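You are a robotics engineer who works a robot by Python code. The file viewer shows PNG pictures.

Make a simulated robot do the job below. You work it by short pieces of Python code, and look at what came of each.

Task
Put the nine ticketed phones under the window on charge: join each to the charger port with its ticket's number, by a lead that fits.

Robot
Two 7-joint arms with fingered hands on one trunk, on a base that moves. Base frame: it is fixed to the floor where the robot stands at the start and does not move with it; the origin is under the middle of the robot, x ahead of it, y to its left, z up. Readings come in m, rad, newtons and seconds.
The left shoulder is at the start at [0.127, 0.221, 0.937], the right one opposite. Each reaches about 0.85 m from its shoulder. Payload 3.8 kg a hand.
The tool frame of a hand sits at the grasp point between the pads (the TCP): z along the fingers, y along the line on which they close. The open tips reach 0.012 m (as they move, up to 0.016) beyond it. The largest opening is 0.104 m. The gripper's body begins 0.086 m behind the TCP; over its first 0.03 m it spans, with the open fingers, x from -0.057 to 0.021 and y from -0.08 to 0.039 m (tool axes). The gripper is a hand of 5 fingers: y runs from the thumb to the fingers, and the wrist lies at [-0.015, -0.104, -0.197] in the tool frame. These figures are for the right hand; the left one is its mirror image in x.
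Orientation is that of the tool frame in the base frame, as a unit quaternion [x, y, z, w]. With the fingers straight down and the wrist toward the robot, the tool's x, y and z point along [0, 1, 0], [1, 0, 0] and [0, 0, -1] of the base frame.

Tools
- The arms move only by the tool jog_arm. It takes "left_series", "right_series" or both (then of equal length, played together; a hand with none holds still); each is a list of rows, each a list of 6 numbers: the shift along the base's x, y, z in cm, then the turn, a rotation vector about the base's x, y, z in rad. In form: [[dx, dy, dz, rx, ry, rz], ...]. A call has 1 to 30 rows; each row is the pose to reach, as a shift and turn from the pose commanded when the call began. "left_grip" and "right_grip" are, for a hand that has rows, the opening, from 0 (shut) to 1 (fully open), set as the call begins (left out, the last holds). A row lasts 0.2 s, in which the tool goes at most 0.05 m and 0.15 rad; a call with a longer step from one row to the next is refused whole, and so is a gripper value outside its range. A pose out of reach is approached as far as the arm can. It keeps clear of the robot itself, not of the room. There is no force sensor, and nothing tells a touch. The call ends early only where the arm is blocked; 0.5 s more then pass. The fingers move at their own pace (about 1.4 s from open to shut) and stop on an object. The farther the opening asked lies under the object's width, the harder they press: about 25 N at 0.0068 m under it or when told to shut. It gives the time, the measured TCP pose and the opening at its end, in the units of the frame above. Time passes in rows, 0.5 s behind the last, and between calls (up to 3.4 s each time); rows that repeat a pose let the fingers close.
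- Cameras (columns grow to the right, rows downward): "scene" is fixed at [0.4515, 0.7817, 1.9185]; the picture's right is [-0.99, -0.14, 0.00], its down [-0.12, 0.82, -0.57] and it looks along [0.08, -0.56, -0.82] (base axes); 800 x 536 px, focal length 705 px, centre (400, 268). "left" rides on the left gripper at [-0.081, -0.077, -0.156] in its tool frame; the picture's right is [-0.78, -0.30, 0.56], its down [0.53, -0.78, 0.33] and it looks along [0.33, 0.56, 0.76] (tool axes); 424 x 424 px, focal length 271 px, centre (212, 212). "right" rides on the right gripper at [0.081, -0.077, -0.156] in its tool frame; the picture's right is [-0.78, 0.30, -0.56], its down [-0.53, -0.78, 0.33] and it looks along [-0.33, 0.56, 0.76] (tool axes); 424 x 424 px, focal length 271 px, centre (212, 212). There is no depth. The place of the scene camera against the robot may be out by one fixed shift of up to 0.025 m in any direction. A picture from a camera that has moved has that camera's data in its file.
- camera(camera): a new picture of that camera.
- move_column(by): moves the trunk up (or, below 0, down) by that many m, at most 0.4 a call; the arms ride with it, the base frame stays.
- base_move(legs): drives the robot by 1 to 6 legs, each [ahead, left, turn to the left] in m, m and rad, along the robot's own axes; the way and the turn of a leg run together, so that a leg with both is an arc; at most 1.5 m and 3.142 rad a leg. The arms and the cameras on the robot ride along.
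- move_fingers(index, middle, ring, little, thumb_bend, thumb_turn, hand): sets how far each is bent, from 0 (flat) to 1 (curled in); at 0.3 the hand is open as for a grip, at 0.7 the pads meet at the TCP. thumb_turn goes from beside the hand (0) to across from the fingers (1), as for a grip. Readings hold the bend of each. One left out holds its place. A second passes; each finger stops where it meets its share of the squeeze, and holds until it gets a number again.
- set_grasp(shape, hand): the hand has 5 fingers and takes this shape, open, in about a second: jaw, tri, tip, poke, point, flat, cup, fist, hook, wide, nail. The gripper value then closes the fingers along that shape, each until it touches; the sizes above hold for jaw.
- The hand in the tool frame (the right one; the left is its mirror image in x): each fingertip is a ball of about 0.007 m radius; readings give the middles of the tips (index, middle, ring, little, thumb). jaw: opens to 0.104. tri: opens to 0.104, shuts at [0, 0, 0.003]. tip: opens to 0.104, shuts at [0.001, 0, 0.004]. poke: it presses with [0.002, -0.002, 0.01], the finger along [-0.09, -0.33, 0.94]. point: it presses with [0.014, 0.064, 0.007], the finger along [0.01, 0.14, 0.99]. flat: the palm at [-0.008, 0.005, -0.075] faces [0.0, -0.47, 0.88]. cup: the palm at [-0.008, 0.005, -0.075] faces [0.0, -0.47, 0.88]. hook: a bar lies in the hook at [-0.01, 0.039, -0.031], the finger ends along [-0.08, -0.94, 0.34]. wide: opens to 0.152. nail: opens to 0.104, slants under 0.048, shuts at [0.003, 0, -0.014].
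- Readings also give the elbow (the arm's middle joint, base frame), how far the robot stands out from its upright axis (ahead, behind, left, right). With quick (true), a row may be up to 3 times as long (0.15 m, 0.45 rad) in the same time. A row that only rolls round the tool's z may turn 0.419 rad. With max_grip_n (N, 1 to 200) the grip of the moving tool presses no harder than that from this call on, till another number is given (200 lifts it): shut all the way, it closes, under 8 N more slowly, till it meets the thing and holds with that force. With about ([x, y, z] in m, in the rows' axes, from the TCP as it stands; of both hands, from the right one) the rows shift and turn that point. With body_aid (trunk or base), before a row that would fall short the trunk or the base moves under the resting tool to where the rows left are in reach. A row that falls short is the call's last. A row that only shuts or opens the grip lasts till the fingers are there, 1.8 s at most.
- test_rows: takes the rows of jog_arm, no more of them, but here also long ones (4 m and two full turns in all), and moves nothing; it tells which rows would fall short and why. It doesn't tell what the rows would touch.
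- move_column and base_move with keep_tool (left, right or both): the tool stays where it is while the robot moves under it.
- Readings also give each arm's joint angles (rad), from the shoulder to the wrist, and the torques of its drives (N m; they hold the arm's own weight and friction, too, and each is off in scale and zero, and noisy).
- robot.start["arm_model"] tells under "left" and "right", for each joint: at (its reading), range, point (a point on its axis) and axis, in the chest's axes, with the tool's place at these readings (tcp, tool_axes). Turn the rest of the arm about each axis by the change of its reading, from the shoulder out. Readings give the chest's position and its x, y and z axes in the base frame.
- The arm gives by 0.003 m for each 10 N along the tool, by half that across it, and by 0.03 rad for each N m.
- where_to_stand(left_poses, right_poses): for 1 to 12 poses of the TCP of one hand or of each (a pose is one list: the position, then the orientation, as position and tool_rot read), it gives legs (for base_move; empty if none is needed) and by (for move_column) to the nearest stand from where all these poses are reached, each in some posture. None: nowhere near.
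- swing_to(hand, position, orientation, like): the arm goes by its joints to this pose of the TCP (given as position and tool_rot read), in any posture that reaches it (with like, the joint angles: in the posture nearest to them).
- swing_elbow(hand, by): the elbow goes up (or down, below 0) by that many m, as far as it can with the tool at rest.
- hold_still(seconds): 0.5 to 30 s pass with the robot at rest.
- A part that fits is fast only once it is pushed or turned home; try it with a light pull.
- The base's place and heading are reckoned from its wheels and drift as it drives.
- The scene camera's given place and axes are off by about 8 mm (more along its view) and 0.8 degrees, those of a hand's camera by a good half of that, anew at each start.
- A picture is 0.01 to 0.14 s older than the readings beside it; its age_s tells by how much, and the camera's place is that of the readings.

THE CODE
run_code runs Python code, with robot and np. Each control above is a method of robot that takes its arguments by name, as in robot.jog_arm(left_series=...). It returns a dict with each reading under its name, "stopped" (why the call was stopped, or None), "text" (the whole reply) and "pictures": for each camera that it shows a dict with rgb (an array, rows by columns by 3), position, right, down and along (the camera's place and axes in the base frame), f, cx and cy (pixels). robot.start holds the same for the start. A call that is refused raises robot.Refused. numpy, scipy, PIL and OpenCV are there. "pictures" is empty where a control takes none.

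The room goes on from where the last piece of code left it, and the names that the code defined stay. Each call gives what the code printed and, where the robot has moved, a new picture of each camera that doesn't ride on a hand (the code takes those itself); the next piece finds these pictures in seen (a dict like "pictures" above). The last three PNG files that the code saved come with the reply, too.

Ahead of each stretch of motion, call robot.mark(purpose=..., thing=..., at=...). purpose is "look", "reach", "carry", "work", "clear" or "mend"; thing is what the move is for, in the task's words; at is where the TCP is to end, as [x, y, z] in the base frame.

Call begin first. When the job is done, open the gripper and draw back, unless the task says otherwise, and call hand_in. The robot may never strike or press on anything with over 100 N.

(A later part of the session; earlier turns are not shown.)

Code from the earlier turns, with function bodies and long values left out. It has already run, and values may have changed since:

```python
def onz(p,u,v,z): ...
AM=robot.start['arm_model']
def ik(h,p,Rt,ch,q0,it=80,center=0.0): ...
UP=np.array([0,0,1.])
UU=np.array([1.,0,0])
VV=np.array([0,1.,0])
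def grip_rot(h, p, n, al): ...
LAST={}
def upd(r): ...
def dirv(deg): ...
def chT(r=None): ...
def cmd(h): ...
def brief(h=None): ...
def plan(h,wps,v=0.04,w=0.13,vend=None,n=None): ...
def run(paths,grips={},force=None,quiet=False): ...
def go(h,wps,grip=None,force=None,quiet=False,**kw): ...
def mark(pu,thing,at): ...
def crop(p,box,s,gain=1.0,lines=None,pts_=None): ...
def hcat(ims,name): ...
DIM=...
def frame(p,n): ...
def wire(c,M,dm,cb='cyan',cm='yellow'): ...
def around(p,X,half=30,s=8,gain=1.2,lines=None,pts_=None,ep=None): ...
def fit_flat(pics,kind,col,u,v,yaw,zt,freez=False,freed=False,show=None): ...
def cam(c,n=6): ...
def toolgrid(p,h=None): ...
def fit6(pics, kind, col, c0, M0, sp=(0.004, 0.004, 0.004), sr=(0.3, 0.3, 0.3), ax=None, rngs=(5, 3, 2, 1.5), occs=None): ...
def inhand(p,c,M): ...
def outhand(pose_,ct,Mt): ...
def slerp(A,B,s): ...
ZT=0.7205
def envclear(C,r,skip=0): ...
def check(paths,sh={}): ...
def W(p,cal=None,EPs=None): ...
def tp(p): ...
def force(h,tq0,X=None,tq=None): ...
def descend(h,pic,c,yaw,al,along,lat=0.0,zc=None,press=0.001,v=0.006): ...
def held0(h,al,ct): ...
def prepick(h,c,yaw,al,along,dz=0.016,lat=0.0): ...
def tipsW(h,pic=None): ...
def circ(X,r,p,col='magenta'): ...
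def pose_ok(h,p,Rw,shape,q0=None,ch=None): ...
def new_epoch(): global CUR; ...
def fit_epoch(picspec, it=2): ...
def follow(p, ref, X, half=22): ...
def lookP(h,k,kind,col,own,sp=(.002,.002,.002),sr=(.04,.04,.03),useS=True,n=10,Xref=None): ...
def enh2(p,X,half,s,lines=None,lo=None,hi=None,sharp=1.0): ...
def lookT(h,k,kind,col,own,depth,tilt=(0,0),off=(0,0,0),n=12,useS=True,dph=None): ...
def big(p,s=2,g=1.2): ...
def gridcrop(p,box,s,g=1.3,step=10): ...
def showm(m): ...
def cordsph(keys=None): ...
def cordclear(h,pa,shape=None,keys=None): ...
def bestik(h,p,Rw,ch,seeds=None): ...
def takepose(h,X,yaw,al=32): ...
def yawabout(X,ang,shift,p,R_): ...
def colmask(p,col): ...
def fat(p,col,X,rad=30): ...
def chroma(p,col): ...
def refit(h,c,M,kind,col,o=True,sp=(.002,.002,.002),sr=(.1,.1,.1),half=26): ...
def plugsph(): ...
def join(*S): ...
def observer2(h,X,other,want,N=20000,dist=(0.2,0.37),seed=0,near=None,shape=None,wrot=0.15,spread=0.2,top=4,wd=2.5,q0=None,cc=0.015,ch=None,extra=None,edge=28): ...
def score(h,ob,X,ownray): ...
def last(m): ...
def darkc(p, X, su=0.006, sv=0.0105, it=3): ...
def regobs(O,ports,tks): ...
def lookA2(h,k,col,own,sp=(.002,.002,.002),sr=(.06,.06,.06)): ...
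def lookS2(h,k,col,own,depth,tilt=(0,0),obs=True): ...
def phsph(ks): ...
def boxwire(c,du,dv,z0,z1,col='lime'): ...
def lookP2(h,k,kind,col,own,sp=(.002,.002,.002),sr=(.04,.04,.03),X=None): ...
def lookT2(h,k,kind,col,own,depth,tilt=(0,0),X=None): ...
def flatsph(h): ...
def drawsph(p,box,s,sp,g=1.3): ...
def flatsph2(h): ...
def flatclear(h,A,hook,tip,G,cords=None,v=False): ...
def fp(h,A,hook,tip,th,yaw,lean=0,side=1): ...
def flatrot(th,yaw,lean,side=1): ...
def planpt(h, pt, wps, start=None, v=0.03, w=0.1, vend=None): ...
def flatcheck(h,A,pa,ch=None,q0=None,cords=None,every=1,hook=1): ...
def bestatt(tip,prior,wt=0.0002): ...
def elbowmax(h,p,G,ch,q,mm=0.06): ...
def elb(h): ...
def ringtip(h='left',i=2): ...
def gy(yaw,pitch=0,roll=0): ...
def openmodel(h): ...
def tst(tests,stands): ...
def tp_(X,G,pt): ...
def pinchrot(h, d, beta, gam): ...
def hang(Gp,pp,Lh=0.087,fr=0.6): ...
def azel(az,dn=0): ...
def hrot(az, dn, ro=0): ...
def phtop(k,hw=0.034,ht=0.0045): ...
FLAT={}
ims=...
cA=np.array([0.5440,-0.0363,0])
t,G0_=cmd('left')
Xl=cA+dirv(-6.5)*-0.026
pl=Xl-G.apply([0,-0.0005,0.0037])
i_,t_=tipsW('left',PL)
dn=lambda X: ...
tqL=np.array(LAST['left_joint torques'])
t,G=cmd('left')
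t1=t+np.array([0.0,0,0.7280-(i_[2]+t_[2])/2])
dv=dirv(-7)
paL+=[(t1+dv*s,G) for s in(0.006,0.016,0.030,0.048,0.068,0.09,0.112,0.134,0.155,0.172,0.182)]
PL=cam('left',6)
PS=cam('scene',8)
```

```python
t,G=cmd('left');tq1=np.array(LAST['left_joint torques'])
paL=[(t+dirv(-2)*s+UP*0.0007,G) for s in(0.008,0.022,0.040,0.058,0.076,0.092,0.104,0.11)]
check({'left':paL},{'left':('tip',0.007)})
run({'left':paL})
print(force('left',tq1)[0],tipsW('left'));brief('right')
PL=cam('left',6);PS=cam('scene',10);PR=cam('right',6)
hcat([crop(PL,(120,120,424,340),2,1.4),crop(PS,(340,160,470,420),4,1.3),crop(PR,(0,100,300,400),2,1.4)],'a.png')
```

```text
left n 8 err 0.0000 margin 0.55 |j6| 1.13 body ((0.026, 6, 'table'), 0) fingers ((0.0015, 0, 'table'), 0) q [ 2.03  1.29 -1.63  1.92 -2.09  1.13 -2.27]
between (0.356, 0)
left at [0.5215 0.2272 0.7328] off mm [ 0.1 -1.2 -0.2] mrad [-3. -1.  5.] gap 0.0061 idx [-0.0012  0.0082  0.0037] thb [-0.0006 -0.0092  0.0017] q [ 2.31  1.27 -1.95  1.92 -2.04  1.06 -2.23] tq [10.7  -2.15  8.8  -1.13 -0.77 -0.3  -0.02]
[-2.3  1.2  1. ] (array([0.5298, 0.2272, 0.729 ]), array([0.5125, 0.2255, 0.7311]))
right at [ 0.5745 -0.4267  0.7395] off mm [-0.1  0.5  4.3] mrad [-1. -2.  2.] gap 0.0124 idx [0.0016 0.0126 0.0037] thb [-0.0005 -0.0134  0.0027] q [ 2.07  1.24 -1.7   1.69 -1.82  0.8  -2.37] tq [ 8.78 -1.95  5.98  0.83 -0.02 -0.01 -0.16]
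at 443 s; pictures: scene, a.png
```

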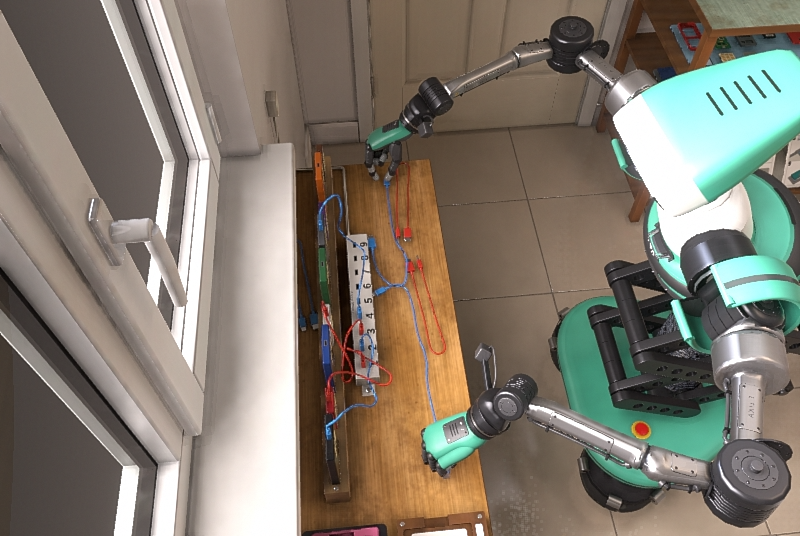

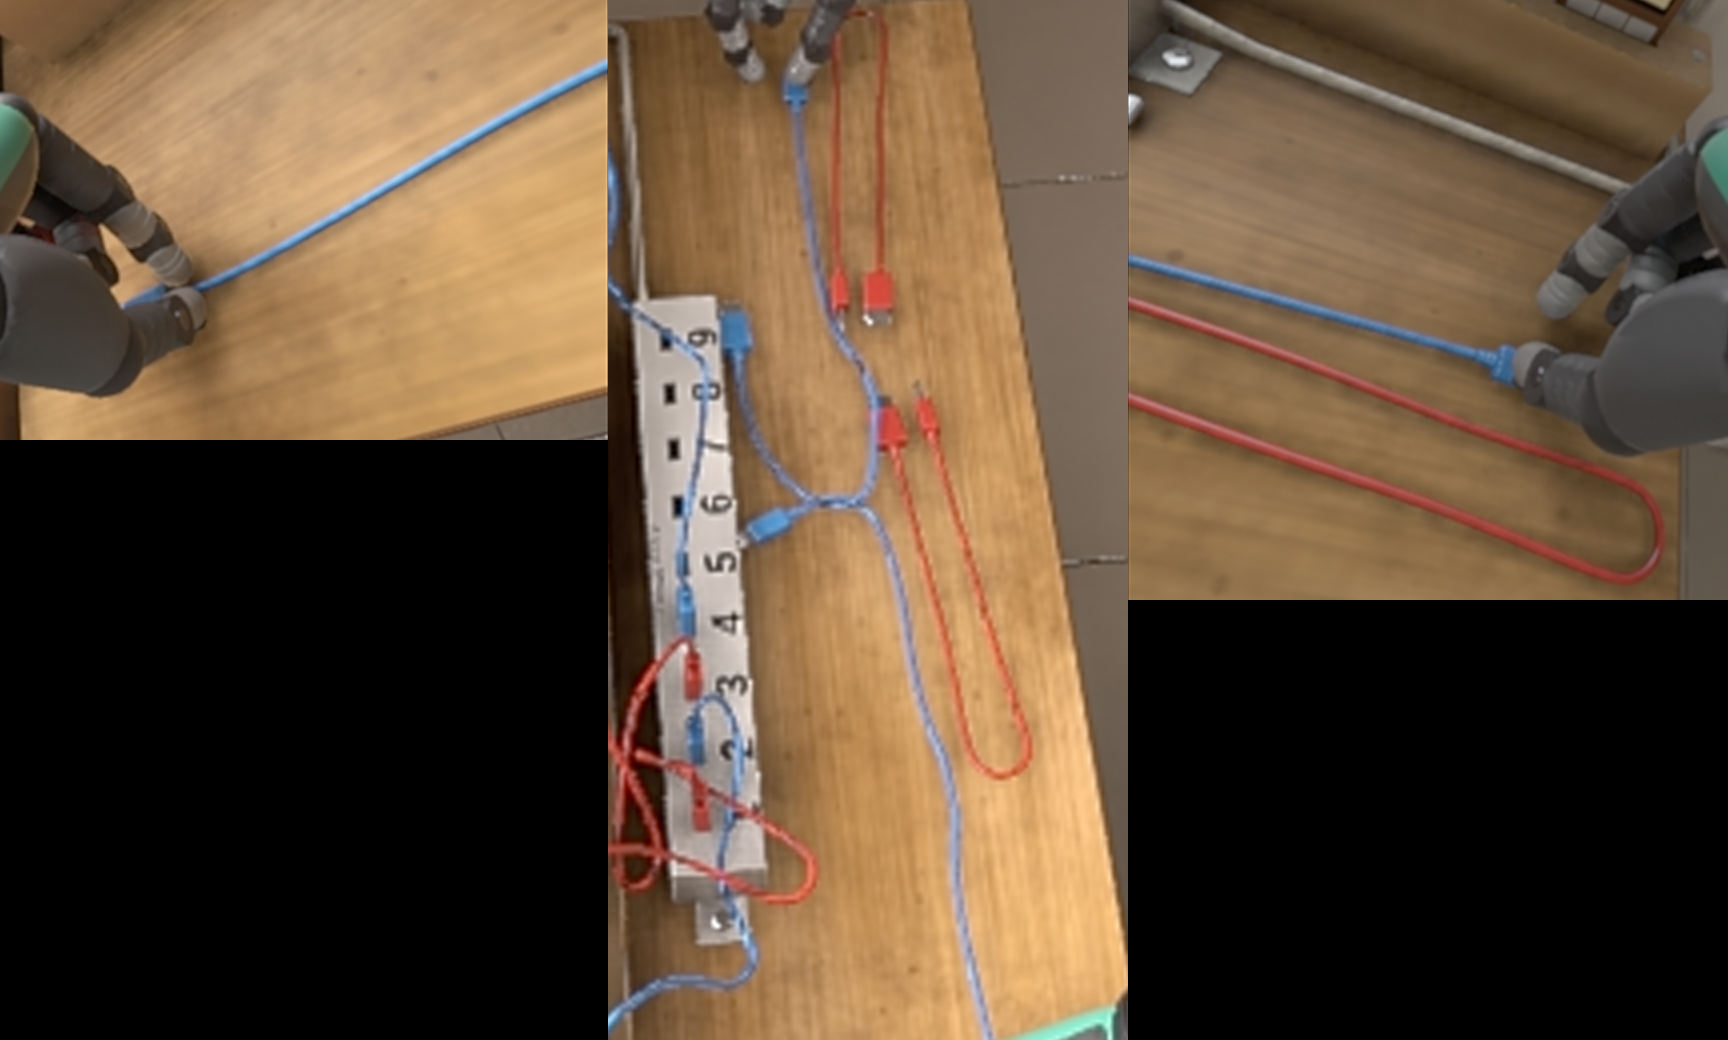

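```python
t,G=cmd('left');tq1=np.array(LAST['left_joint torques'])
paL=[(t+dirv(0)*s,G) for s in(0.006,0.016,0.028,0.040,0.050,0.055)]
check({'left':paL},{'left':('tip',0.007)})
run({'left':paL})
print(force('left',tq1)[0],tipsW('left'));brief('right')
PL=cam('left',6);PS=cam('scene',12)
hcat([crop(PL,(100,120,404,340),2,1.4),crop(PS,(355,230,435,330),9,1.3),crop(PS,(400,440,500,536),6,1.3)],'a.png')
```

```text
left n 6 err 0.0000 margin 0.57 |j6| 1.05 body ((0.0196, 8, 'other'), 5) fingers ((0.0015, 0, 'table'), 0) q [ 2.04  1.37 -1.64  1.85 -2.02  1.05 -2.43]
between (0.4638, 0)
left at [0.5209 0.2835 0.7347] off mm [-0.6  0.2  1.7] mrad [-3. -1.  5.] gap 0.0075 idx [-0.0005  0.011   0.0052] thb [-0.0005 -0.0116  0.0035] q [ 2.3   1.37 -1.92  1.85 -1.98  1.02 -2.41] tq [ 9.97 -3.1   9.08 -1.33 -0.64 -0.51  0.01]
[-1.7  0.7  1. ] (array([0.5318, 0.2847, 0.7295]), array([0.5094, 0.2817, 0.7312]))
right at [ 0.574  -0.4279  0.7388] off mm [-0.6 -0.7  3.6] mrad [-1. -2.  2.] gap 0.0142 idx [0.0016 0.0126 0.0037] thb [-0.0001 -0.0148  0.0023] q [ 2.07  1.24 -1.7   1.69 -1.82  0.8  -2.37] tq [ 9.08 -1.94  6.46  0.74 -0.04 -0.14 -0.14]
at 446 s; pictures: scene, a.png
```

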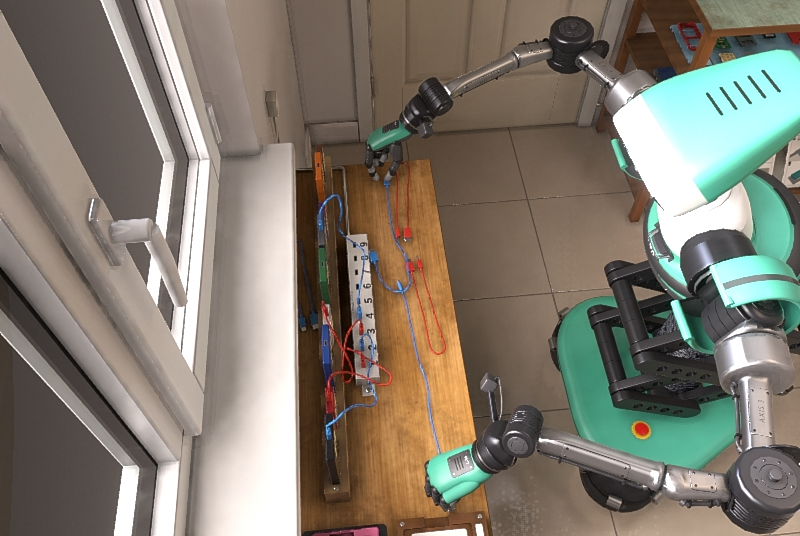

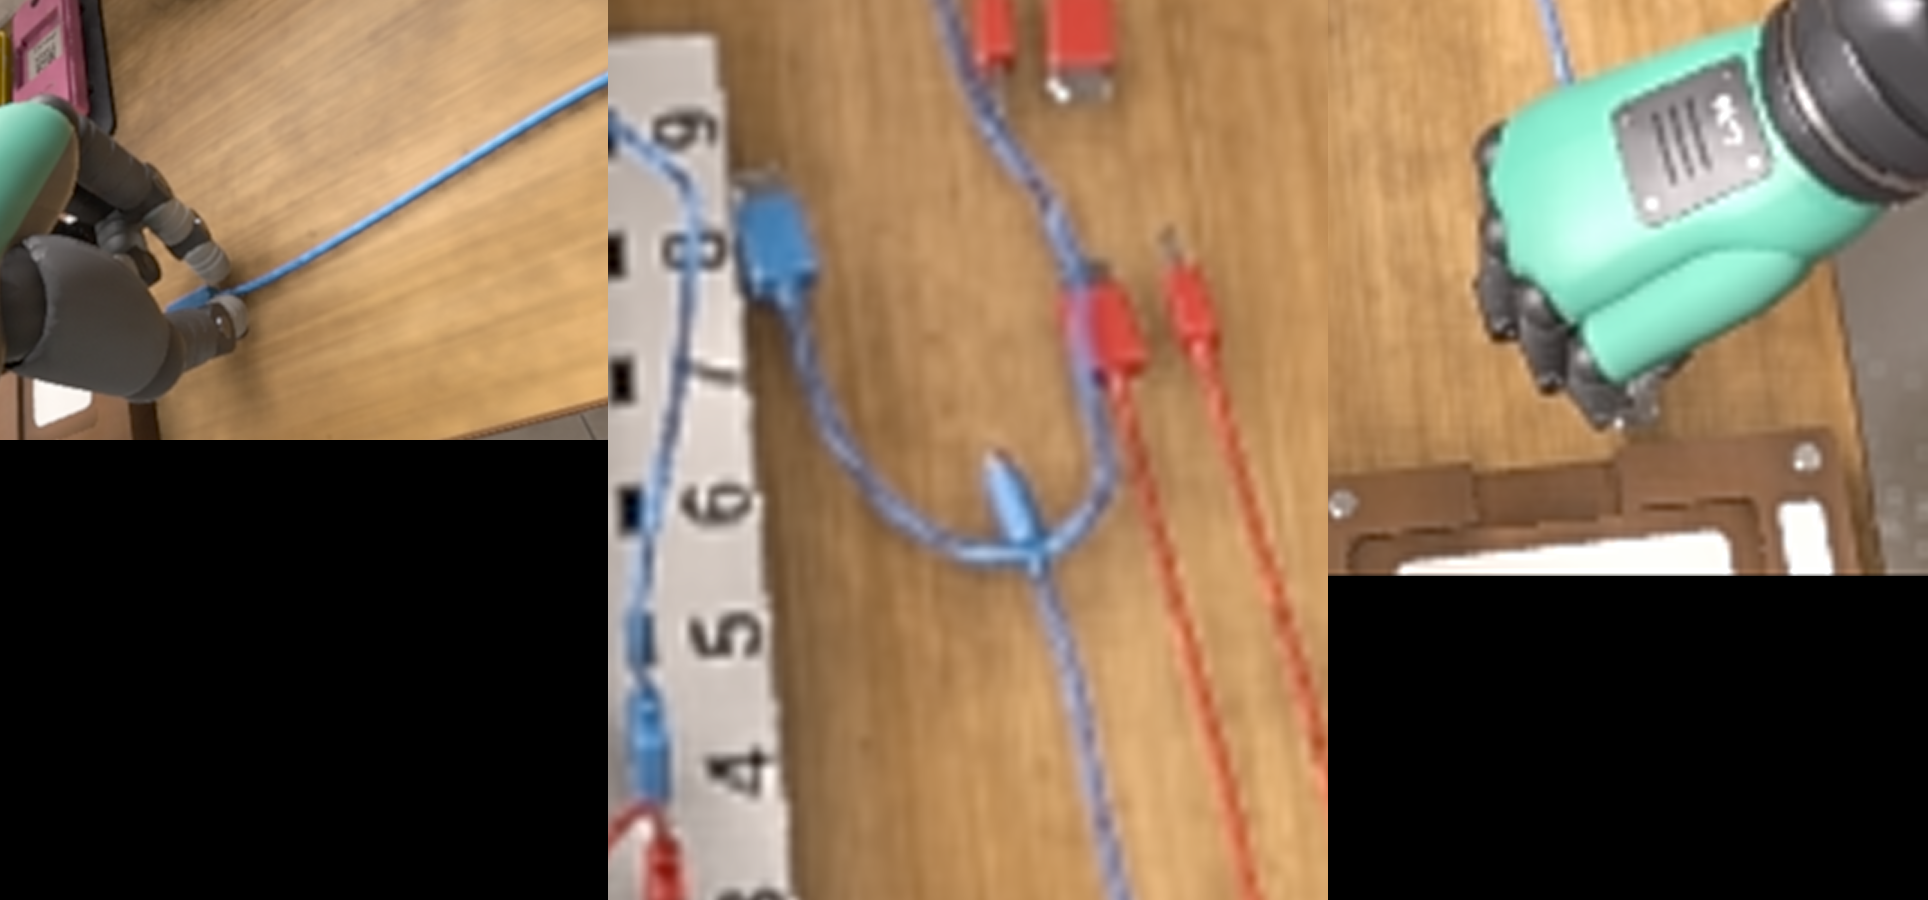

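```python
t,G=cmd('left');t=t-UP*0.001
paL=[(t,G)]*3+[(t-VV*s+UU*s*0.1,G) for s in(0.006,0.018,0.032,0.042,0.046)]
mark('work','charger plug of the lead for phone 5, clear of the tray',paL[-1][0])
run({'left':paL},{'left':0},force=8)
t,G=cmd('left')
run({'left':[(t,G)]+plan('left',[(t+UP*0.012,G),(t+np.array([0,0.012,0.03]),G)],v=0.012)},{'left':0.25})
PL=cam('left',6);PS=cam('scene',8)
hcat([crop(PL,(100,120,404,340),3,1.4),crop(PS,(355,230,455,500),3,1.3)],'a.png')
```

```text
left at [0.5262 0.2375 0.7334] off mm [0.2 0.1 1.4] mrad [-1. -1.  5.] gap 0.0 idx [-0.0021  0.002   0.0034] thb [ 0.0021 -0.0033  0.0031] q [ 2.27  1.28 -1.9   1.89 -2.04  1.06 -2.26] tq [10.32 -2.39  8.66 -0.95 -0.35 -0.46  0.  ]
left at [0.5272 0.2497 0.7619] off mm [ 1.1  0.4 -0.1] mrad [-3. -1.  5.] gap 0.0255 idx [-0.0014  0.02    0.0047] thb [ 0.0004 -0.0209  0.0037] q [ 2.4   1.3  -1.94  1.88 -1.96  1.09 -2.34] tq [10.37 -3.76  9.29 -1.46 -0.6  -0.39 -0.03]
at 450 s; pictures: scene, a.png
```

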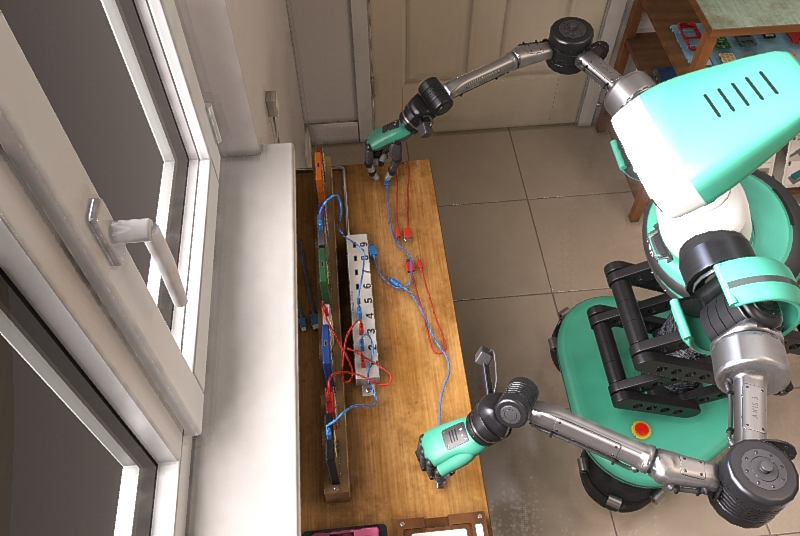

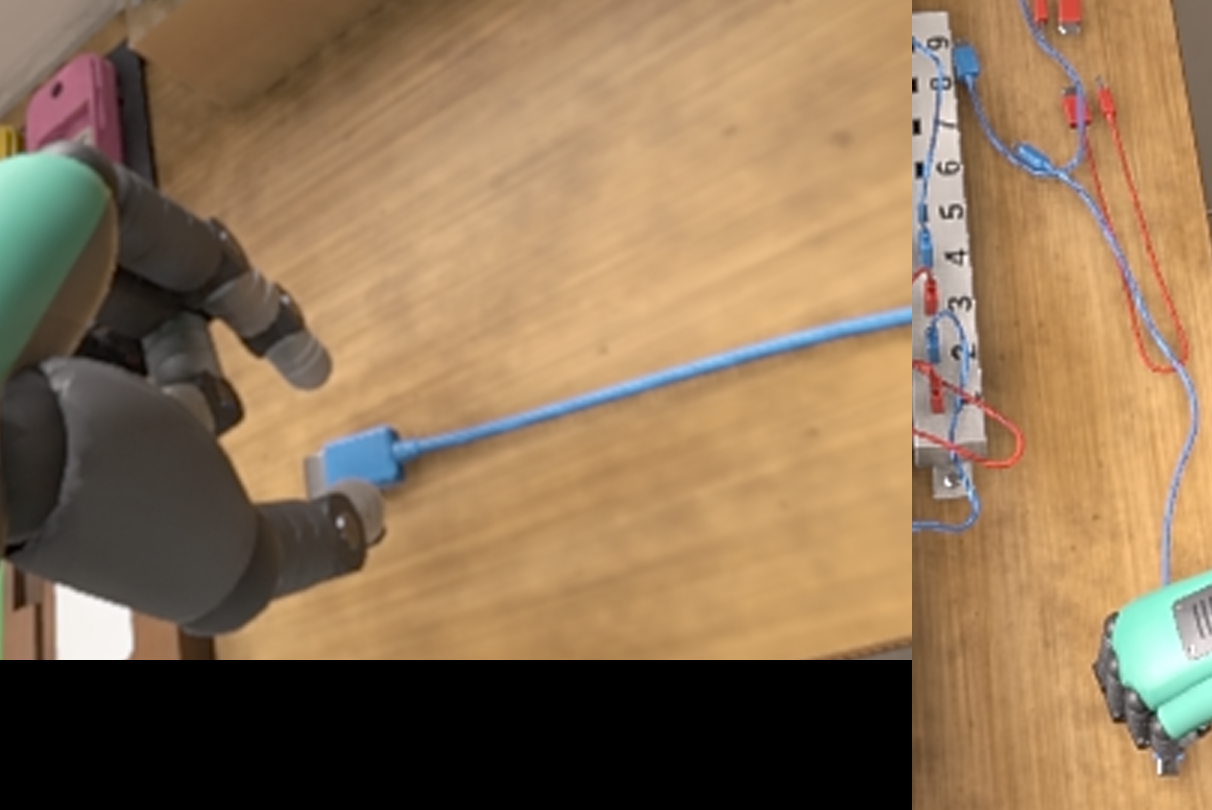

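```python
cA,yA,im=fit_flat([PL],'A','blue',0.525,0.262,5,ZT)
upd(robot.set_grasp(shape='nail',hand='left'))
t,G=prepick('left',cA,yA,3,0.009)
pa=plan('left',[(t+UP*0.004,G),(t,G)],v=0.006,n=5);check({'left':pa[-2:]+[(t-UP*0.016,G)]},{'left':('nail',0.025)})
mark('reach','charger plug of the lead for phone 5',t-UP*0.016)
run({'left':pa},{'left':0.24})
Lp=cam('left',8);cA,yA,i1=fit_flat([Lp],'A','blue',cA[0],cA[1],yA,ZT)
i_,t_=tipsW('left',Lp);dn=lambda X:np.array([X[0],X[1],0.728])
hcat([crop(Lp,(150,170,300,320),5,1.4,wire(cA,frame(dirv(yA),UP),DIM['A'])+[(i_,dn(i_),'red'),(t_,dn(t_),'red'),(dn(i_),dn(t_),'red')])],'a.png')
```

```text
A blue c [0.5298 0.2633 0.7243] yaw 5.4 zt 0.7205 dims [0.0225 0.015  0.0075] n [53] med 0.12
left n 3 err 0.0000 margin 0.29 |j6| 0.90 body ((0.0072, 6, 'table'), 2) fingers ((0.0005, 3, 'table'), 2) q [ 2.13  1.36 -1.77  1.78 -1.87  0.9  -2.7 ]
between (0.5228, 0)
left at [0.5324 0.2756 0.7301] off mm [ 0.4 -0.3 -0.1] mrad [ 3. -3.  5.] gap 0.0255 idx [-0.0013  0.0183 -0.0134] thb [-0.002  -0.0208 -0.0148] q [ 2.32  1.35 -1.95  1.78 -1.83  0.91 -2.7 ] tq [10.81 -2.54  9.11 -1.08 -0.45 -0.61  0.04]
A blue c [0.5295 0.2624 0.7243] yaw 6.5 zt 0.7205 dims [0.0225 0.015  0.0075] n [83] med 0.20
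at 453 s; pictures: scene, a.png
```

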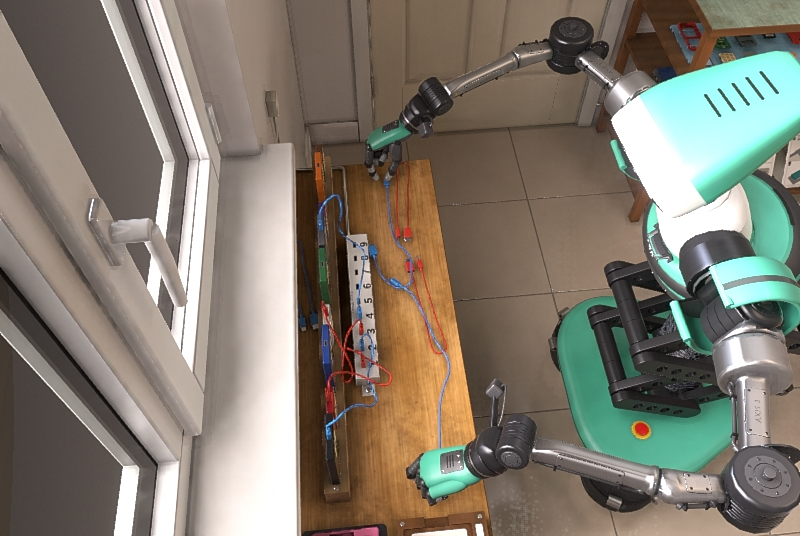

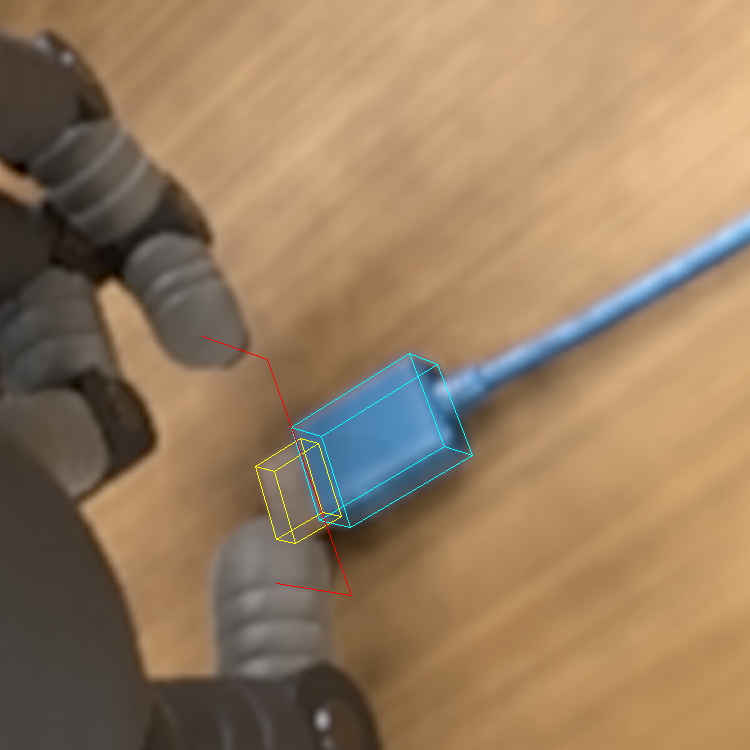

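```python
t,G,tq=descend('left',Lp,cA,6,3,0.0075,press=0.0015)
Lq=cam('left',6);c2,y2,_=fit_flat([Lq],'A','blue',cA[0],cA[1],yA,ZT);print(inhand(Lq,c2,frame(dirv(y2),UP))[0],tipsW('left',Lq))
hcat([crop(Lq,(160,210,260,310),7,1.4,wire(c2,frame(dirv(y2),UP),DIM['A']),toolgrid(Lq))],'a.png')
```

```text
left at [0.5325 0.2751 0.713 ] off mm [1.1 1.2 0.3] mrad [ 1. -3. -2.] gap 0.0258 idx [-0.0027  0.019  -0.0141] thb [-0.002  -0.0208 -0.0148] q [ 2.28  1.34 -1.96  1.78 -1.84  0.86 -2.71] tq [ 9.53 -2.32  8.39 -1.45 -0.36 -0.45 -0.02]
force [-0.4 -0.4  2.1]
A blue c [0.5289 0.2622 0.7243] yaw 8.0 zt 0.7205 dims [0.0225 0.015  0.0075] n [90] med 0.23
[-0.0123 -0.002  -0.0122] (array([0.5508, 0.2694, 0.7267]), array([0.5113, 0.2742, 0.7274]))
at 454 s; pictures: scene, a.png
```

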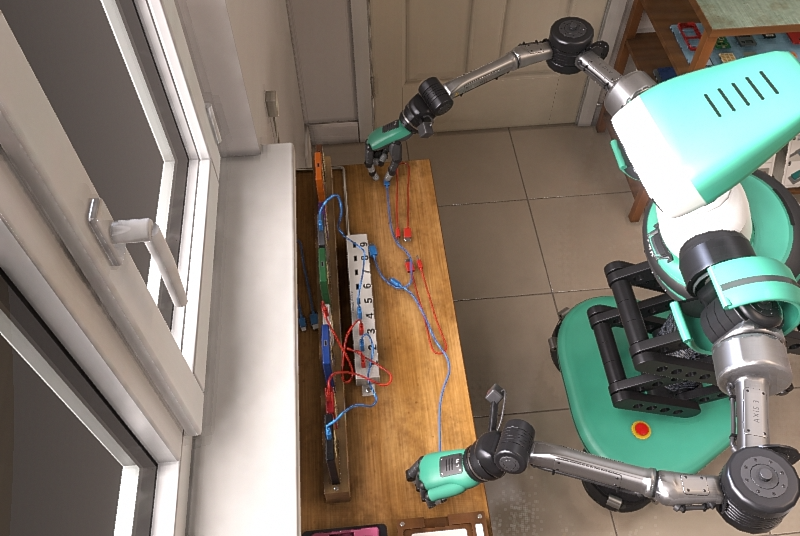

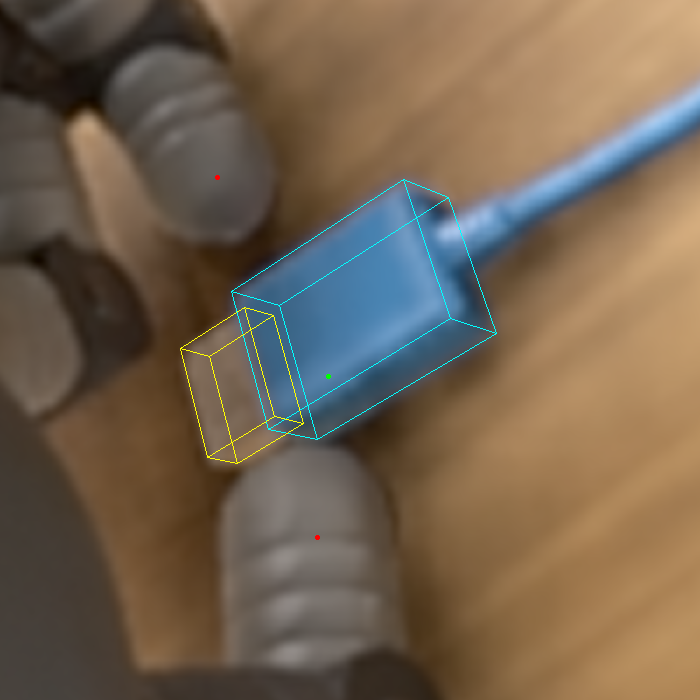

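```python
t=t+np.array([-0.0018,-0.003,0])
run({'left':[(t,G)]*5},{'left':0.0},force=5)
mark('carry','blue lead for phone 5, up off the table',[0.53,0.3,0.78])
go('left',[(t+UP*0.03,G)],v=0.008)
Lp=cam('left',8)
c,M,E,x=fit6([Lp],'A','blue',*outhand(tp(Lp),*held0('left',3,(-0.0105,-0.0005,-0.0118))),sp=(.004,.0007,.003),sr=(.08,.2,.06));print(x,*inhand(Lp,c,M))
hcat([around(Lp,c,40,8,1.4,wire(c,M,DIM['A']),toolgrid(Lp),E[0])],'a.png')
```

```text
left at [0.5301 0.2723 0.7144] off mm [0.6 1.3 1.7] mrad [ 1. -3. -2.] gap 0.0119 idx [-0.0037  0.0111 -0.0138] thb [-0.0031 -0.0144 -0.0151] q [ 2.29  1.35 -1.96  1.79 -1.85  0.87 -2.69] tq [ 9.91 -2.83  8.55 -0.74 -0.18 -0.42 -0.03]
left at [0.5296 0.2717 0.7423] off mm [ 0.1  0.7 -0.4] mrad [-0. -2. -2.] gap 0.0105 idx [-0.0031  0.0119 -0.0135] thb [-0.0021 -0.015  -0.0148] q [ 2.32  1.35 -1.91  1.79 -1.81  0.94 -2.72] tq [10.87 -3.69  9.81 -1.01 -0.46 -0.52  0.01]
[ 0.0028  0.0007 -0.0072  0.1722 -0.3031  0.0028] [-0.0081 -0.0012 -0.0044] [[ 0.9688 -0.0198 -0.2472]
 [ 0.0231 -0.9853  0.1692]
 [-0.2469 -0.1696 -0.9541]]
at 457 s; pictures: scene, a.png
```

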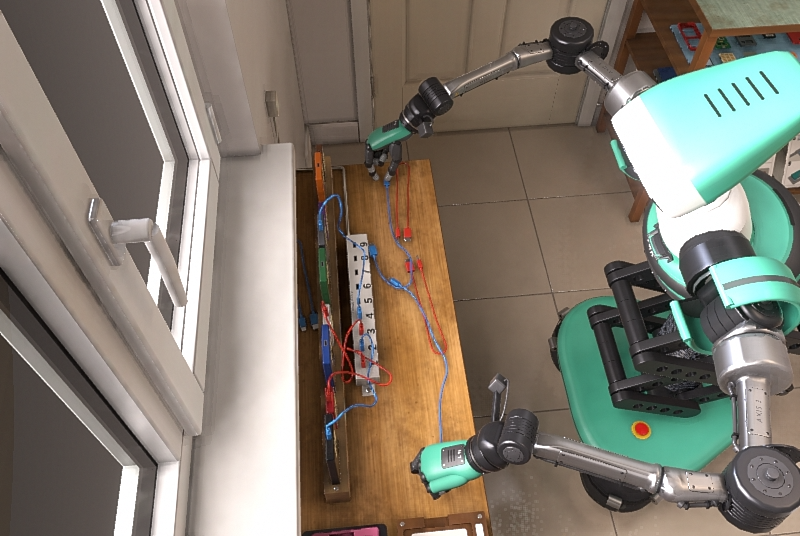

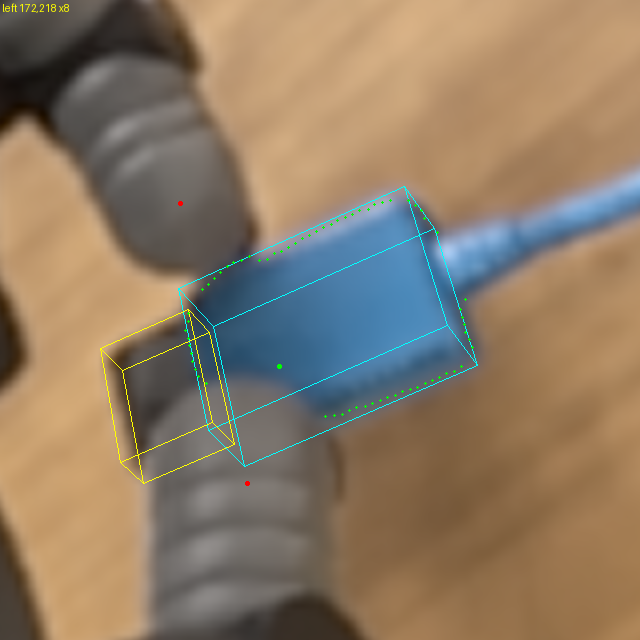

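```python
PS=cam('scene',16);PR=cam('right',8)
Xx=onz(W(PS),400,286,0.725);print(Xx)
hcat([enh2(PS,Xx,22,18,sharp=0.7),big(PR,2,1.4)],'a.png')
for yaw,pit,ro in[(10,0,0),(25,0,0),(25,25,0),(35,30,0),(25,25,-15),(25,25,15)]:
    for X in[(0.52,0.38,0.80),(0.50,0.44,0.82)]:
        q,e,mg,sp=pose_ok('left',np.array(X),gy(yaw,pit,ro),('nail',0.012));print(yaw,pit,ro,X,'e %.3f m %.2f'%(e,mg),np.round(q,2),envclear(*sp))
```

```text
[ 0.5602 -0.1357  0.725 ]
10 0 0 (0.52, 0.38, 0.8) e 0.000 m 0.25 [ 2.07  1.45 -1.47  1.63 -1.79  1.14 -2.75] (0.064, 3, 'other')
10 0 0 (0.5, 0.44, 0.82) e 0.000 m 0.06 [ 2.08  1.51 -1.42  1.51 -1.7   1.17 -2.95] (0.084, 3, 'other')
25 0 0 (0.52, 0.38, 0.8) e 0.000 m 0.60 [ 2.09  1.43 -1.49  1.68 -1.96  1.24 -2.41] (0.064, 3, 'other')
25 0 0 (0.5, 0.44, 0.82) e 0.000 m 0.41 [ 2.09  1.5  -1.43  1.58 -1.89  1.24 -2.59] (0.084, 3, 'other')
25 25 0 (0.52, 0.38, 0.8) e 0.000 m 0.35 [ 1.95  1.64 -1.52  2.02 -2.51  0.92 -1.98] (0.052, 4, 'other')
25 25 0 (0.5, 0.44, 0.82) e 0.000 m 0.51 [ 1.95  1.75 -1.47  1.94 -2.35  0.81 -2.19] (0.0721, 4, 'other')
35 30 0 (0.52, 0.38, 0.8) e 0.000 m 0.12 [ 1.94  1.58 -1.56  2.07 -2.74  1.13 -1.72] (0.0481, 4, 'other')
35 30 0 (0.5, 0.44, 0.82) e 0.000 m 0.23 [ 1.95  1.72 -1.51  2.02 -2.64  0.98 -1.87] (0.0681, 4, 'other')
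25 25 -15 (0.52, 0.38, 0.8) e 0.000 m 0.21 [ 1.99  1.51 -1.56  2.02 -2.66  1.23 -2.01] (0.0506, 4, 'other')
25 25 -15 (0.5, 0.44, 0.82) e 0.000 m 0.29 [ 1.97  1.64 -1.49  1.98 -2.57  1.1  -2.15] (0.0706, 4, 'other')
25 25 15 (0.52, 0.38, 0.8) e 0.000 m 0.55 [ 1.94  1.74 -1.54  1.97 -2.31  0.6  -2.02] (0.052, 4, 'other')
25 25 15 (0.5, 0.44, 0.82) e 0.000 m 0.64 [ 1.92  1.82 -1.47  1.86 -2.    0.53 -2.37] (0.0723, 4, 'other')
at 457 s; pictures: a.png
```

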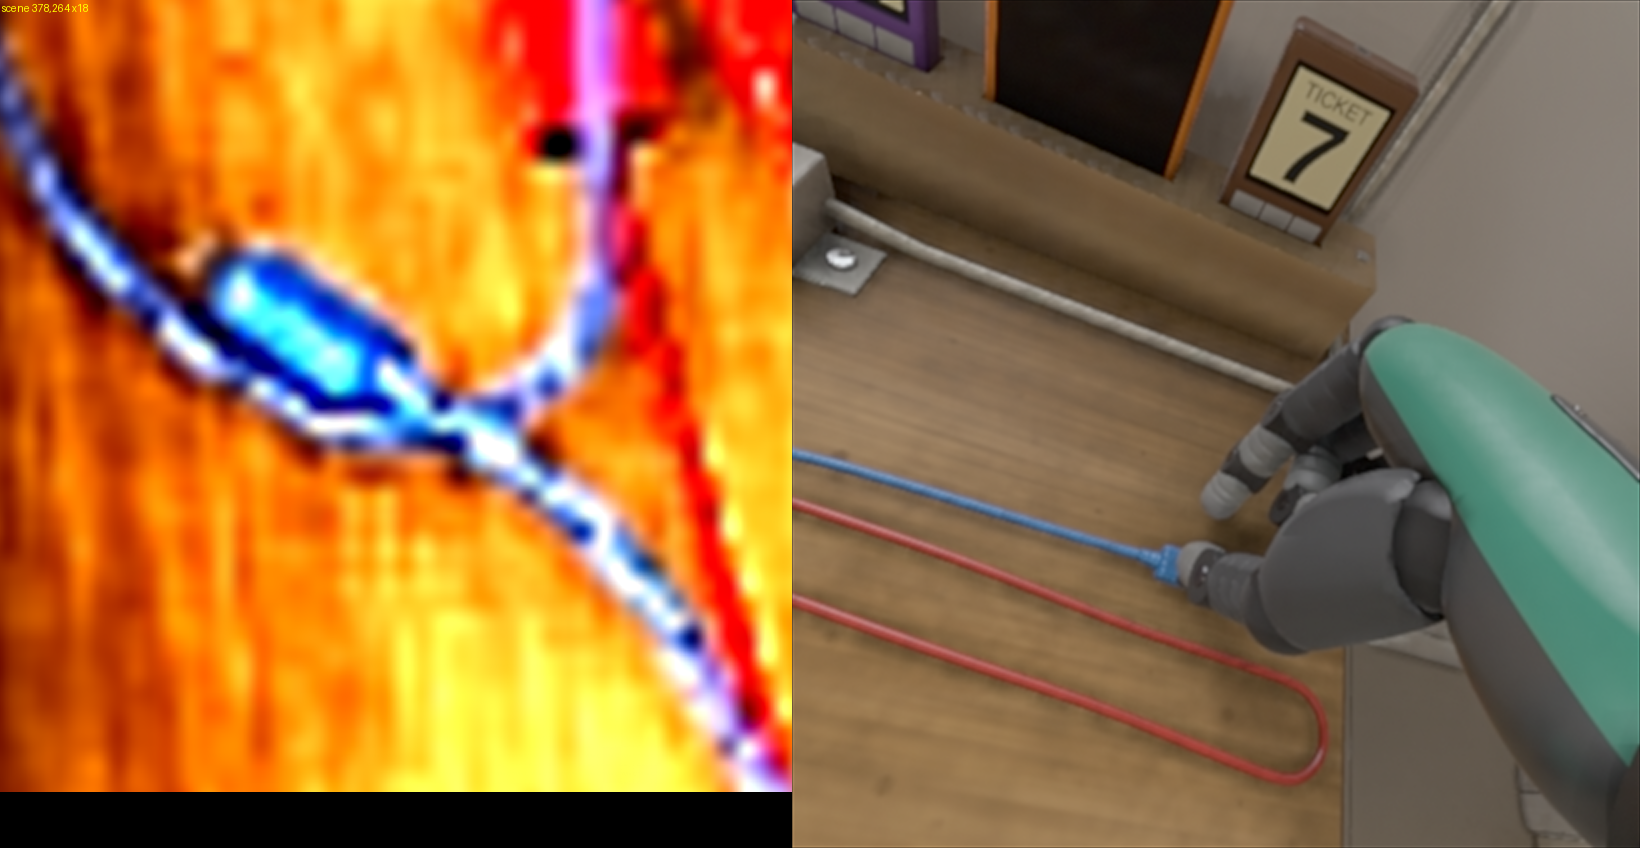

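```python
for yaw,pit in[(0,70),(-20,70),(-40,70),(-20,85),(-40,85)]:
    for X in[(0.53,0.13,1.01),(0.54,-0.07,1.19)]:
        q,e,mg=bestik('left',np.array(X),gy(yaw,pit),chT());print(yaw,pit,X,'e %.3f m %.2f'%(e,mg),np.round(q,2))
t,G=cmd('left')
paL=plan('left',[((0.53,0.25,0.83),gy(0,25)),((0.53,0.14,1.0),gy(-10,65))],v=0.035,vend=0.015);check({'left':paL})
```

```text
0 70 (0.53, 0.13, 1.01) e 0.041 m 0.00 [ 1.33  1.31 -0.71  2.39  2.86  0.97 -1.69]
0 70 (0.54, -0.07, 1.19) e 0.000 m 0.57 [ 1.89  0.26 -0.74  1.9  -0.1  -1.44  0.79]
-20 70 (0.53, 0.13, 1.01) e 0.000 m 0.09 [ 1.2   1.54 -0.61  2.26  2.78  0.4  -1.2 ]
-20 70 (0.54, -0.07, 1.19) e 0.000 m 0.56 [ 2.01  0.63 -0.87  1.95  0.35 -1.02  0.99]
-40 70 (0.53, 0.13, 1.01) e 0.000 m 0.50 [ 1.27  1.51 -0.69  2.01  0.65  0.24  0.99]
-40 70 (0.54, -0.07, 1.19) e 0.000 m 0.66 [ 2.28  0.88 -1.23  1.85  0.72 -0.41  1.06]
-20 85 (0.53, 0.13, 1.01) e 0.000 m 0.29 [ 0.83  1.4  -0.38  2.22  2.07  0.56 -0.73]
-20 85 (0.54, -0.07, 1.19) e 0.000 m 0.50 [ 1.55  0.31 -0.51  2.02 -0.05 -0.83  0.72]
-40 85 (0.53, 0.13, 1.01) e 0.000 m 0.52 [ 1.04  1.43 -0.58  1.99  1.14  0.51  0.39]
-40 85 (0.54, -0.07, 1.19) e 0.000 m 0.60 [ 1.69  0.65 -0.66  1.92  0.32 -0.4   0.95]
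left n 11 err 0.0817 margin 0.00 |j6| 0.65 body ((0.0453, 8, 'other'), 0) fingers ((0.0394, 3, 'table'), 0) q [ 1.89  1.53 -1.25  2.35 -2.86  0.65 -1.54]
between (0.4516, 10)
at 457 s; pictures: none, as the robot has not moved
```

```python
print(np.round(AM['left']['lim'],2))
for X in[(0.54,-0.05,1.18),(0.50,-0.05,1.18)]:
  print(X)
  for az in(-110,-90,-70,-50):
    row=[]
    for dn in(0,20):
      for ro in(0,30,60,90,-60,-90):
        q,e,mg,pts=ik('left',np.array(X),hrot(az,dn,ro),chT(),[2.2,0.8,-1.45,1.8,-1.74,0.92,-1.33],60,0.3)
        row.append('%d/%d:%s'%(dn,ro,'%.2f(%.1f,%.1f,%.1f)'%(mg,q[4],q[5],q[6]) if e<1e-3 else 'X'))
    print(az,' '.join(row))
print(hrot(-90,0,60).as_matrix())
```

```text
[[-1.15  2.97]
 [-0.4   2.57]
 [-2.57  2.57]
 [ 0.03  2.51]
 [-2.86  2.86]
 [-2.01  2.01]
 [-3.    3.  ]]
(0.54, -0.05, 1.18)
-110 0/0:0.79(-1.0,1.0,-2.2) 0/30:0.26(-1.1,1.0,-2.7) 0/60:X 0/90:0.47(-2.3,-1.5,-1.4) 0/-60:0.27(-0.8,1.7,-1.6) 0/-90:X 20/0:0.67(-1.1,1.3,-2.3) 20/30:0.14(-1.1,1.3,-2.9) 20/60:X 20/90:X 20/-60:X 20/-90:X
-90 0/0:0.89(-1.3,0.7,-1.7) 0/30:0.64(-1.3,0.5,-2.4) 0/60:0.60(-2.3,-0.6,-1.4) 0/90:0.54(-2.3,-1.0,-1.7) 0/-60:0.59(-1.1,1.4,-1.0) 0/-90:0.24(-0.8,1.8,-0.9) 20/0:0.76(-1.4,1.1,-1.8) 20/30:0.54(-1.3,0.8,-2.5) 20/60:X 20/90:X 20/-60:0.30(-1.2,1.7,-1.2) 20/-90:X
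-70 0/0:0.65(-2.1,0.8,-0.9) 0/30:0.46(-2.4,0.5,-1.3) 0/60:0.72(-2.1,0.1,-2.0) 0/90:0.59(-2.3,-0.6,-2.1) 0/-60:0.64(-1.4,1.3,-0.6) 0/-90:0.50(-1.1,1.5,-0.4) 20/0:0.69(-1.8,1.1,-1.3) 20/30:0.76(-1.9,0.7,-1.7) 20/60:0.31(-1.5,0.5,-2.7) 20/90:X 20/-60:0.36(-1.4,1.6,-0.7) 20/-90:0.15(-1.1,1.9,-0.5)
-50 0/0:0.40(-2.5,1.2,-0.5) 0/30:X 0/60:0.08(-2.8,0.6,-2.1) 0/90:0.44(-2.4,0.1,-2.5) 0/-60:0.57(-1.7,1.4,-0.1) 0/-90:0.56(-1.4,1.4,0.1) 20/0:0.56(-2.1,1.4,-0.9) 20/30:0.51(-2.4,1.0,-1.3) 20/60:0.47(-2.4,0.6,-1.8) 20/90:0.30(-2.2,-0.0,-2.1) 20/-60:0.32(-1.6,1.7,-0.3) 20/-90:0.24(-1.3,1.8,-0.1)
(0.5, -0.05, 1.18)
-110 0/0:0.89(-0.9,0.9,-2.1) 0/30:0.38(-1.1,0.9,-2.6) 0/60:X 0/90:0.52(-2.3,-1.4,-1.5) 0/-60:0.38(-0.8,1.6,-1.4) 0/-90:X 20/0:0.78(-1.1,1.2,-2.2) 20/30:0.27(-1.1,1.2,-2.7) 20/60:X 20/90:X 20/-60:0.16(-0.9,1.8,-1.5) 20/-90:X
-90 0/0:0.73(-1.4,0.7,-1.5) 0/30:0.71(-1.3,0.4,-2.2) 0/60:0.62(-2.2,-0.5,-1.5) 0/90:0.53(-2.3,-0.9,-1.8) 0/-60:0.61(-1.1,1.4,-0.9) 0/-90:0.32(-0.8,1.7,-0.7) 20/0:0.76(-1.4,1.1,-1.7) 20/30:0.66(-1.3,0.8,-2.3) 20/60:X 20/90:X 20/-60:0.31(-1.2,1.7,-1.1) 20/-90:0.00(-0.9,2.0,-0.9)
-70 0/0:0.51(-2.1,0.8,-0.8) 0/30:0.41(-2.5,0.6,-1.2) 0/60:0.56(-2.2,0.2,-2.0) 0/90:0.61(-2.3,-0.5,-2.1) 0/-60:0.64(-1.4,1.3,-0.5) 0/-90:0.51(-1.1,1.5,-0.3) 20/0:0.69(-1.8,1.2,-1.2) 20/30:0.62(-1.9,0.8,-1.6) 20/60:0.49(-1.5,0.4,-2.5) 20/90:0.23(-2.6,-0.5,-1.5) 20/-60:0.34(-1.4,1.7,-0.6) 20/-90:0.18(-1.1,1.8,-0.4)
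-50 0/0:0.42(-2.4,1.3,-0.5) 0/30:0.02(-2.8,1.0,-0.8) 0/60:0.03(-2.8,0.7,-2.0) 0/90:0.39(-2.5,0.2,-2.5) 0/-60:0.56(-1.7,1.5,-0.0) 0/-90:0.55(-1.4,1.5,0.2) 20/0:0.54(-2.1,1.4,-0.8) 20/30:0.49(-2.3,1.1,-1.2) 20/60:0.47(-2.4,0.7,-1.7) 20/90:0.54(-1.9,0.2,-2.5) 20/-60:0.28(-1.5,1.7,-0.2) 20/-90:0.23(-1.2,1.8,0.1)
[[ 0.866  0.5    0.   ]
 [ 0.     0.    -1.   ]
 [-0.5    0.866  0.   ]]
at 457 s; pictures: none, as the robot has not moved
```

```python
GH=hrot(-65,15,55);t,G=cmd('left')
wp=[((0.53,0.235,0.80),gy(12,15,12)),((0.545,0.14,0.91),hrot(-55,40,35)),((0.575,0.01,1.03),GH),((0.585,-0.04,1.07),GH)]
paL=plan('left',wp,v=0.04,vend=0.015);check({'left':paL});cordclear('left',paL)
check({'left':paL+[(np.array([0.585,-0.045,1.07+0.02*i]),GH) for i in range(7)]})
print(np.degrees((gy(12,15,12)*G.inv()).as_rotvec()),gy(12,15,12).apply([0,0,1]))
```

```text
left n 18 err 0.0000 margin 0.36 |j6| 0.01 body ((0.0397, 8, 'other'), 0) fingers ((0.0336, 3, 'table'), 0) q [ 1.75  0.91 -0.97  1.79 -2.    0.15 -2.2 ]
between (0.3493, 17)
cords left (0.0925, 6, 1, [0.637, 0.163, 0.839])
left n 25 err 0.0000 margin 0.36 |j6| 0.01 body ((0.0397, 8, 'other'), 0) fingers ((0.0336, 3, 'table'), 0) q [ 2.12  0.82 -1.09  1.59 -1.68  0.29 -2.33]
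between (0.3447, 18)
[-14.158  -15.724   15.8324] [ 0.2909 -0.1507 -0.9448]
at 457 s; pictures: none, as the robot has not moved
```

```python
for GH,Gm in[(hrot(-55,22,50),hrot(-45,50,25)),(hrot(-50,20,55),hrot(-40,50,30)),(hrot(-55,18,45),hrot(-45,45,20))]:
    wp=[((0.53,0.235,0.80),gy(12,15,8)),((0.545,0.14,0.91),Gm),((0.575,0.01,1.02),slerp(Gm,GH,0.8)),((0.585,-0.04,1.07),GH)]
    paL=plan('left',wp,v=0.04,vend=0.015)
    check({'left':paL+[(np.array([0.585,-0.045,1.07+0.02*i]),GH) for i in range(7)]});print(GH.as_matrix().T.round(2))
```

```text
left n 23 err 0.0000 margin 0.33 |j6| 0.49 body ((0.0406, 8, 'other'), 0) fingers ((0.0339, 3, 'table'), 0) q [ 2.15  0.77 -1.03  1.67 -2.15  0.64 -1.88]
between (0.3404, 16)
[[ 0.49  0.64 -0.6 ]
 [ 0.69  0.13  0.71]
 [ 0.53 -0.76 -0.37]]
left n 23 err 0.0000 margin 0.12 |j6| 0.53 body ((0.0404, 8, 'other'), 0) fingers ((0.0338, 3, 'table'), 0) q [ 2.06  0.75 -0.94  1.72 -2.35  0.67 -1.84]
between (0.3377, 16)
[[ 0.5   0.68 -0.54]
 [ 0.62  0.15  0.77]
 [ 0.6  -0.72 -0.34]]
left n 24 err 0.0000 margin 0.18 |j6| 0.53 body ((0.0419, 8, 'other'), 0) fingers ((0.0349, 3, 'table'), 0) q [ 2.07  0.75 -0.95  1.71 -2.3   0.68 -1.71]
between (0.3376, 17)
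[[ 0.45  0.58 -0.67]
 [ 0.7   0.23  0.67]
 [ 0.55 -0.78 -0.31]]
at 457 s; pictures: none, as the robot has not moved
```

```python
GH,Gm=hrot(-55,22,50),hrot(-45,50,25)
wp=[((0.53,0.235,0.80),gy(12,15,8)),((0.545,0.14,0.91),Gm),((0.575,0.01,1.02),slerp(Gm,GH,0.8)),((0.585,-0.04,1.06),GH)]
paL=plan('left',wp,v=0.035,vend=0.015)
mark('carry','blue lead for phone 5, lifted so its phone plug hangs',(0.585,-0.045,1.17))
run({'left':paL},{'left':0},force=9)
PL=cam('left',6);PS=cam('scene',12)
hcat([big(PL,2,1.4),crop(PS,(340,150,470,360),4,1.3)],'a.png')
```

```text
left at [ 0.5856 -0.0402  1.0584] off mm [ 0.6 -0.2 -1.6] mrad [-3. -1. -4.] gap 0.0097 idx [-0.0044  0.0117 -0.0122] thb [-0.0036 -0.014  -0.0148] q [ 2.21  1.   -1.46  1.92 -2.74  0.4  -1.2 ] tq [12.89 -1.15  9.46 -1.85 -0.71 -0.21  0.  ]
at 461 s; pictures: scene, a.png
```

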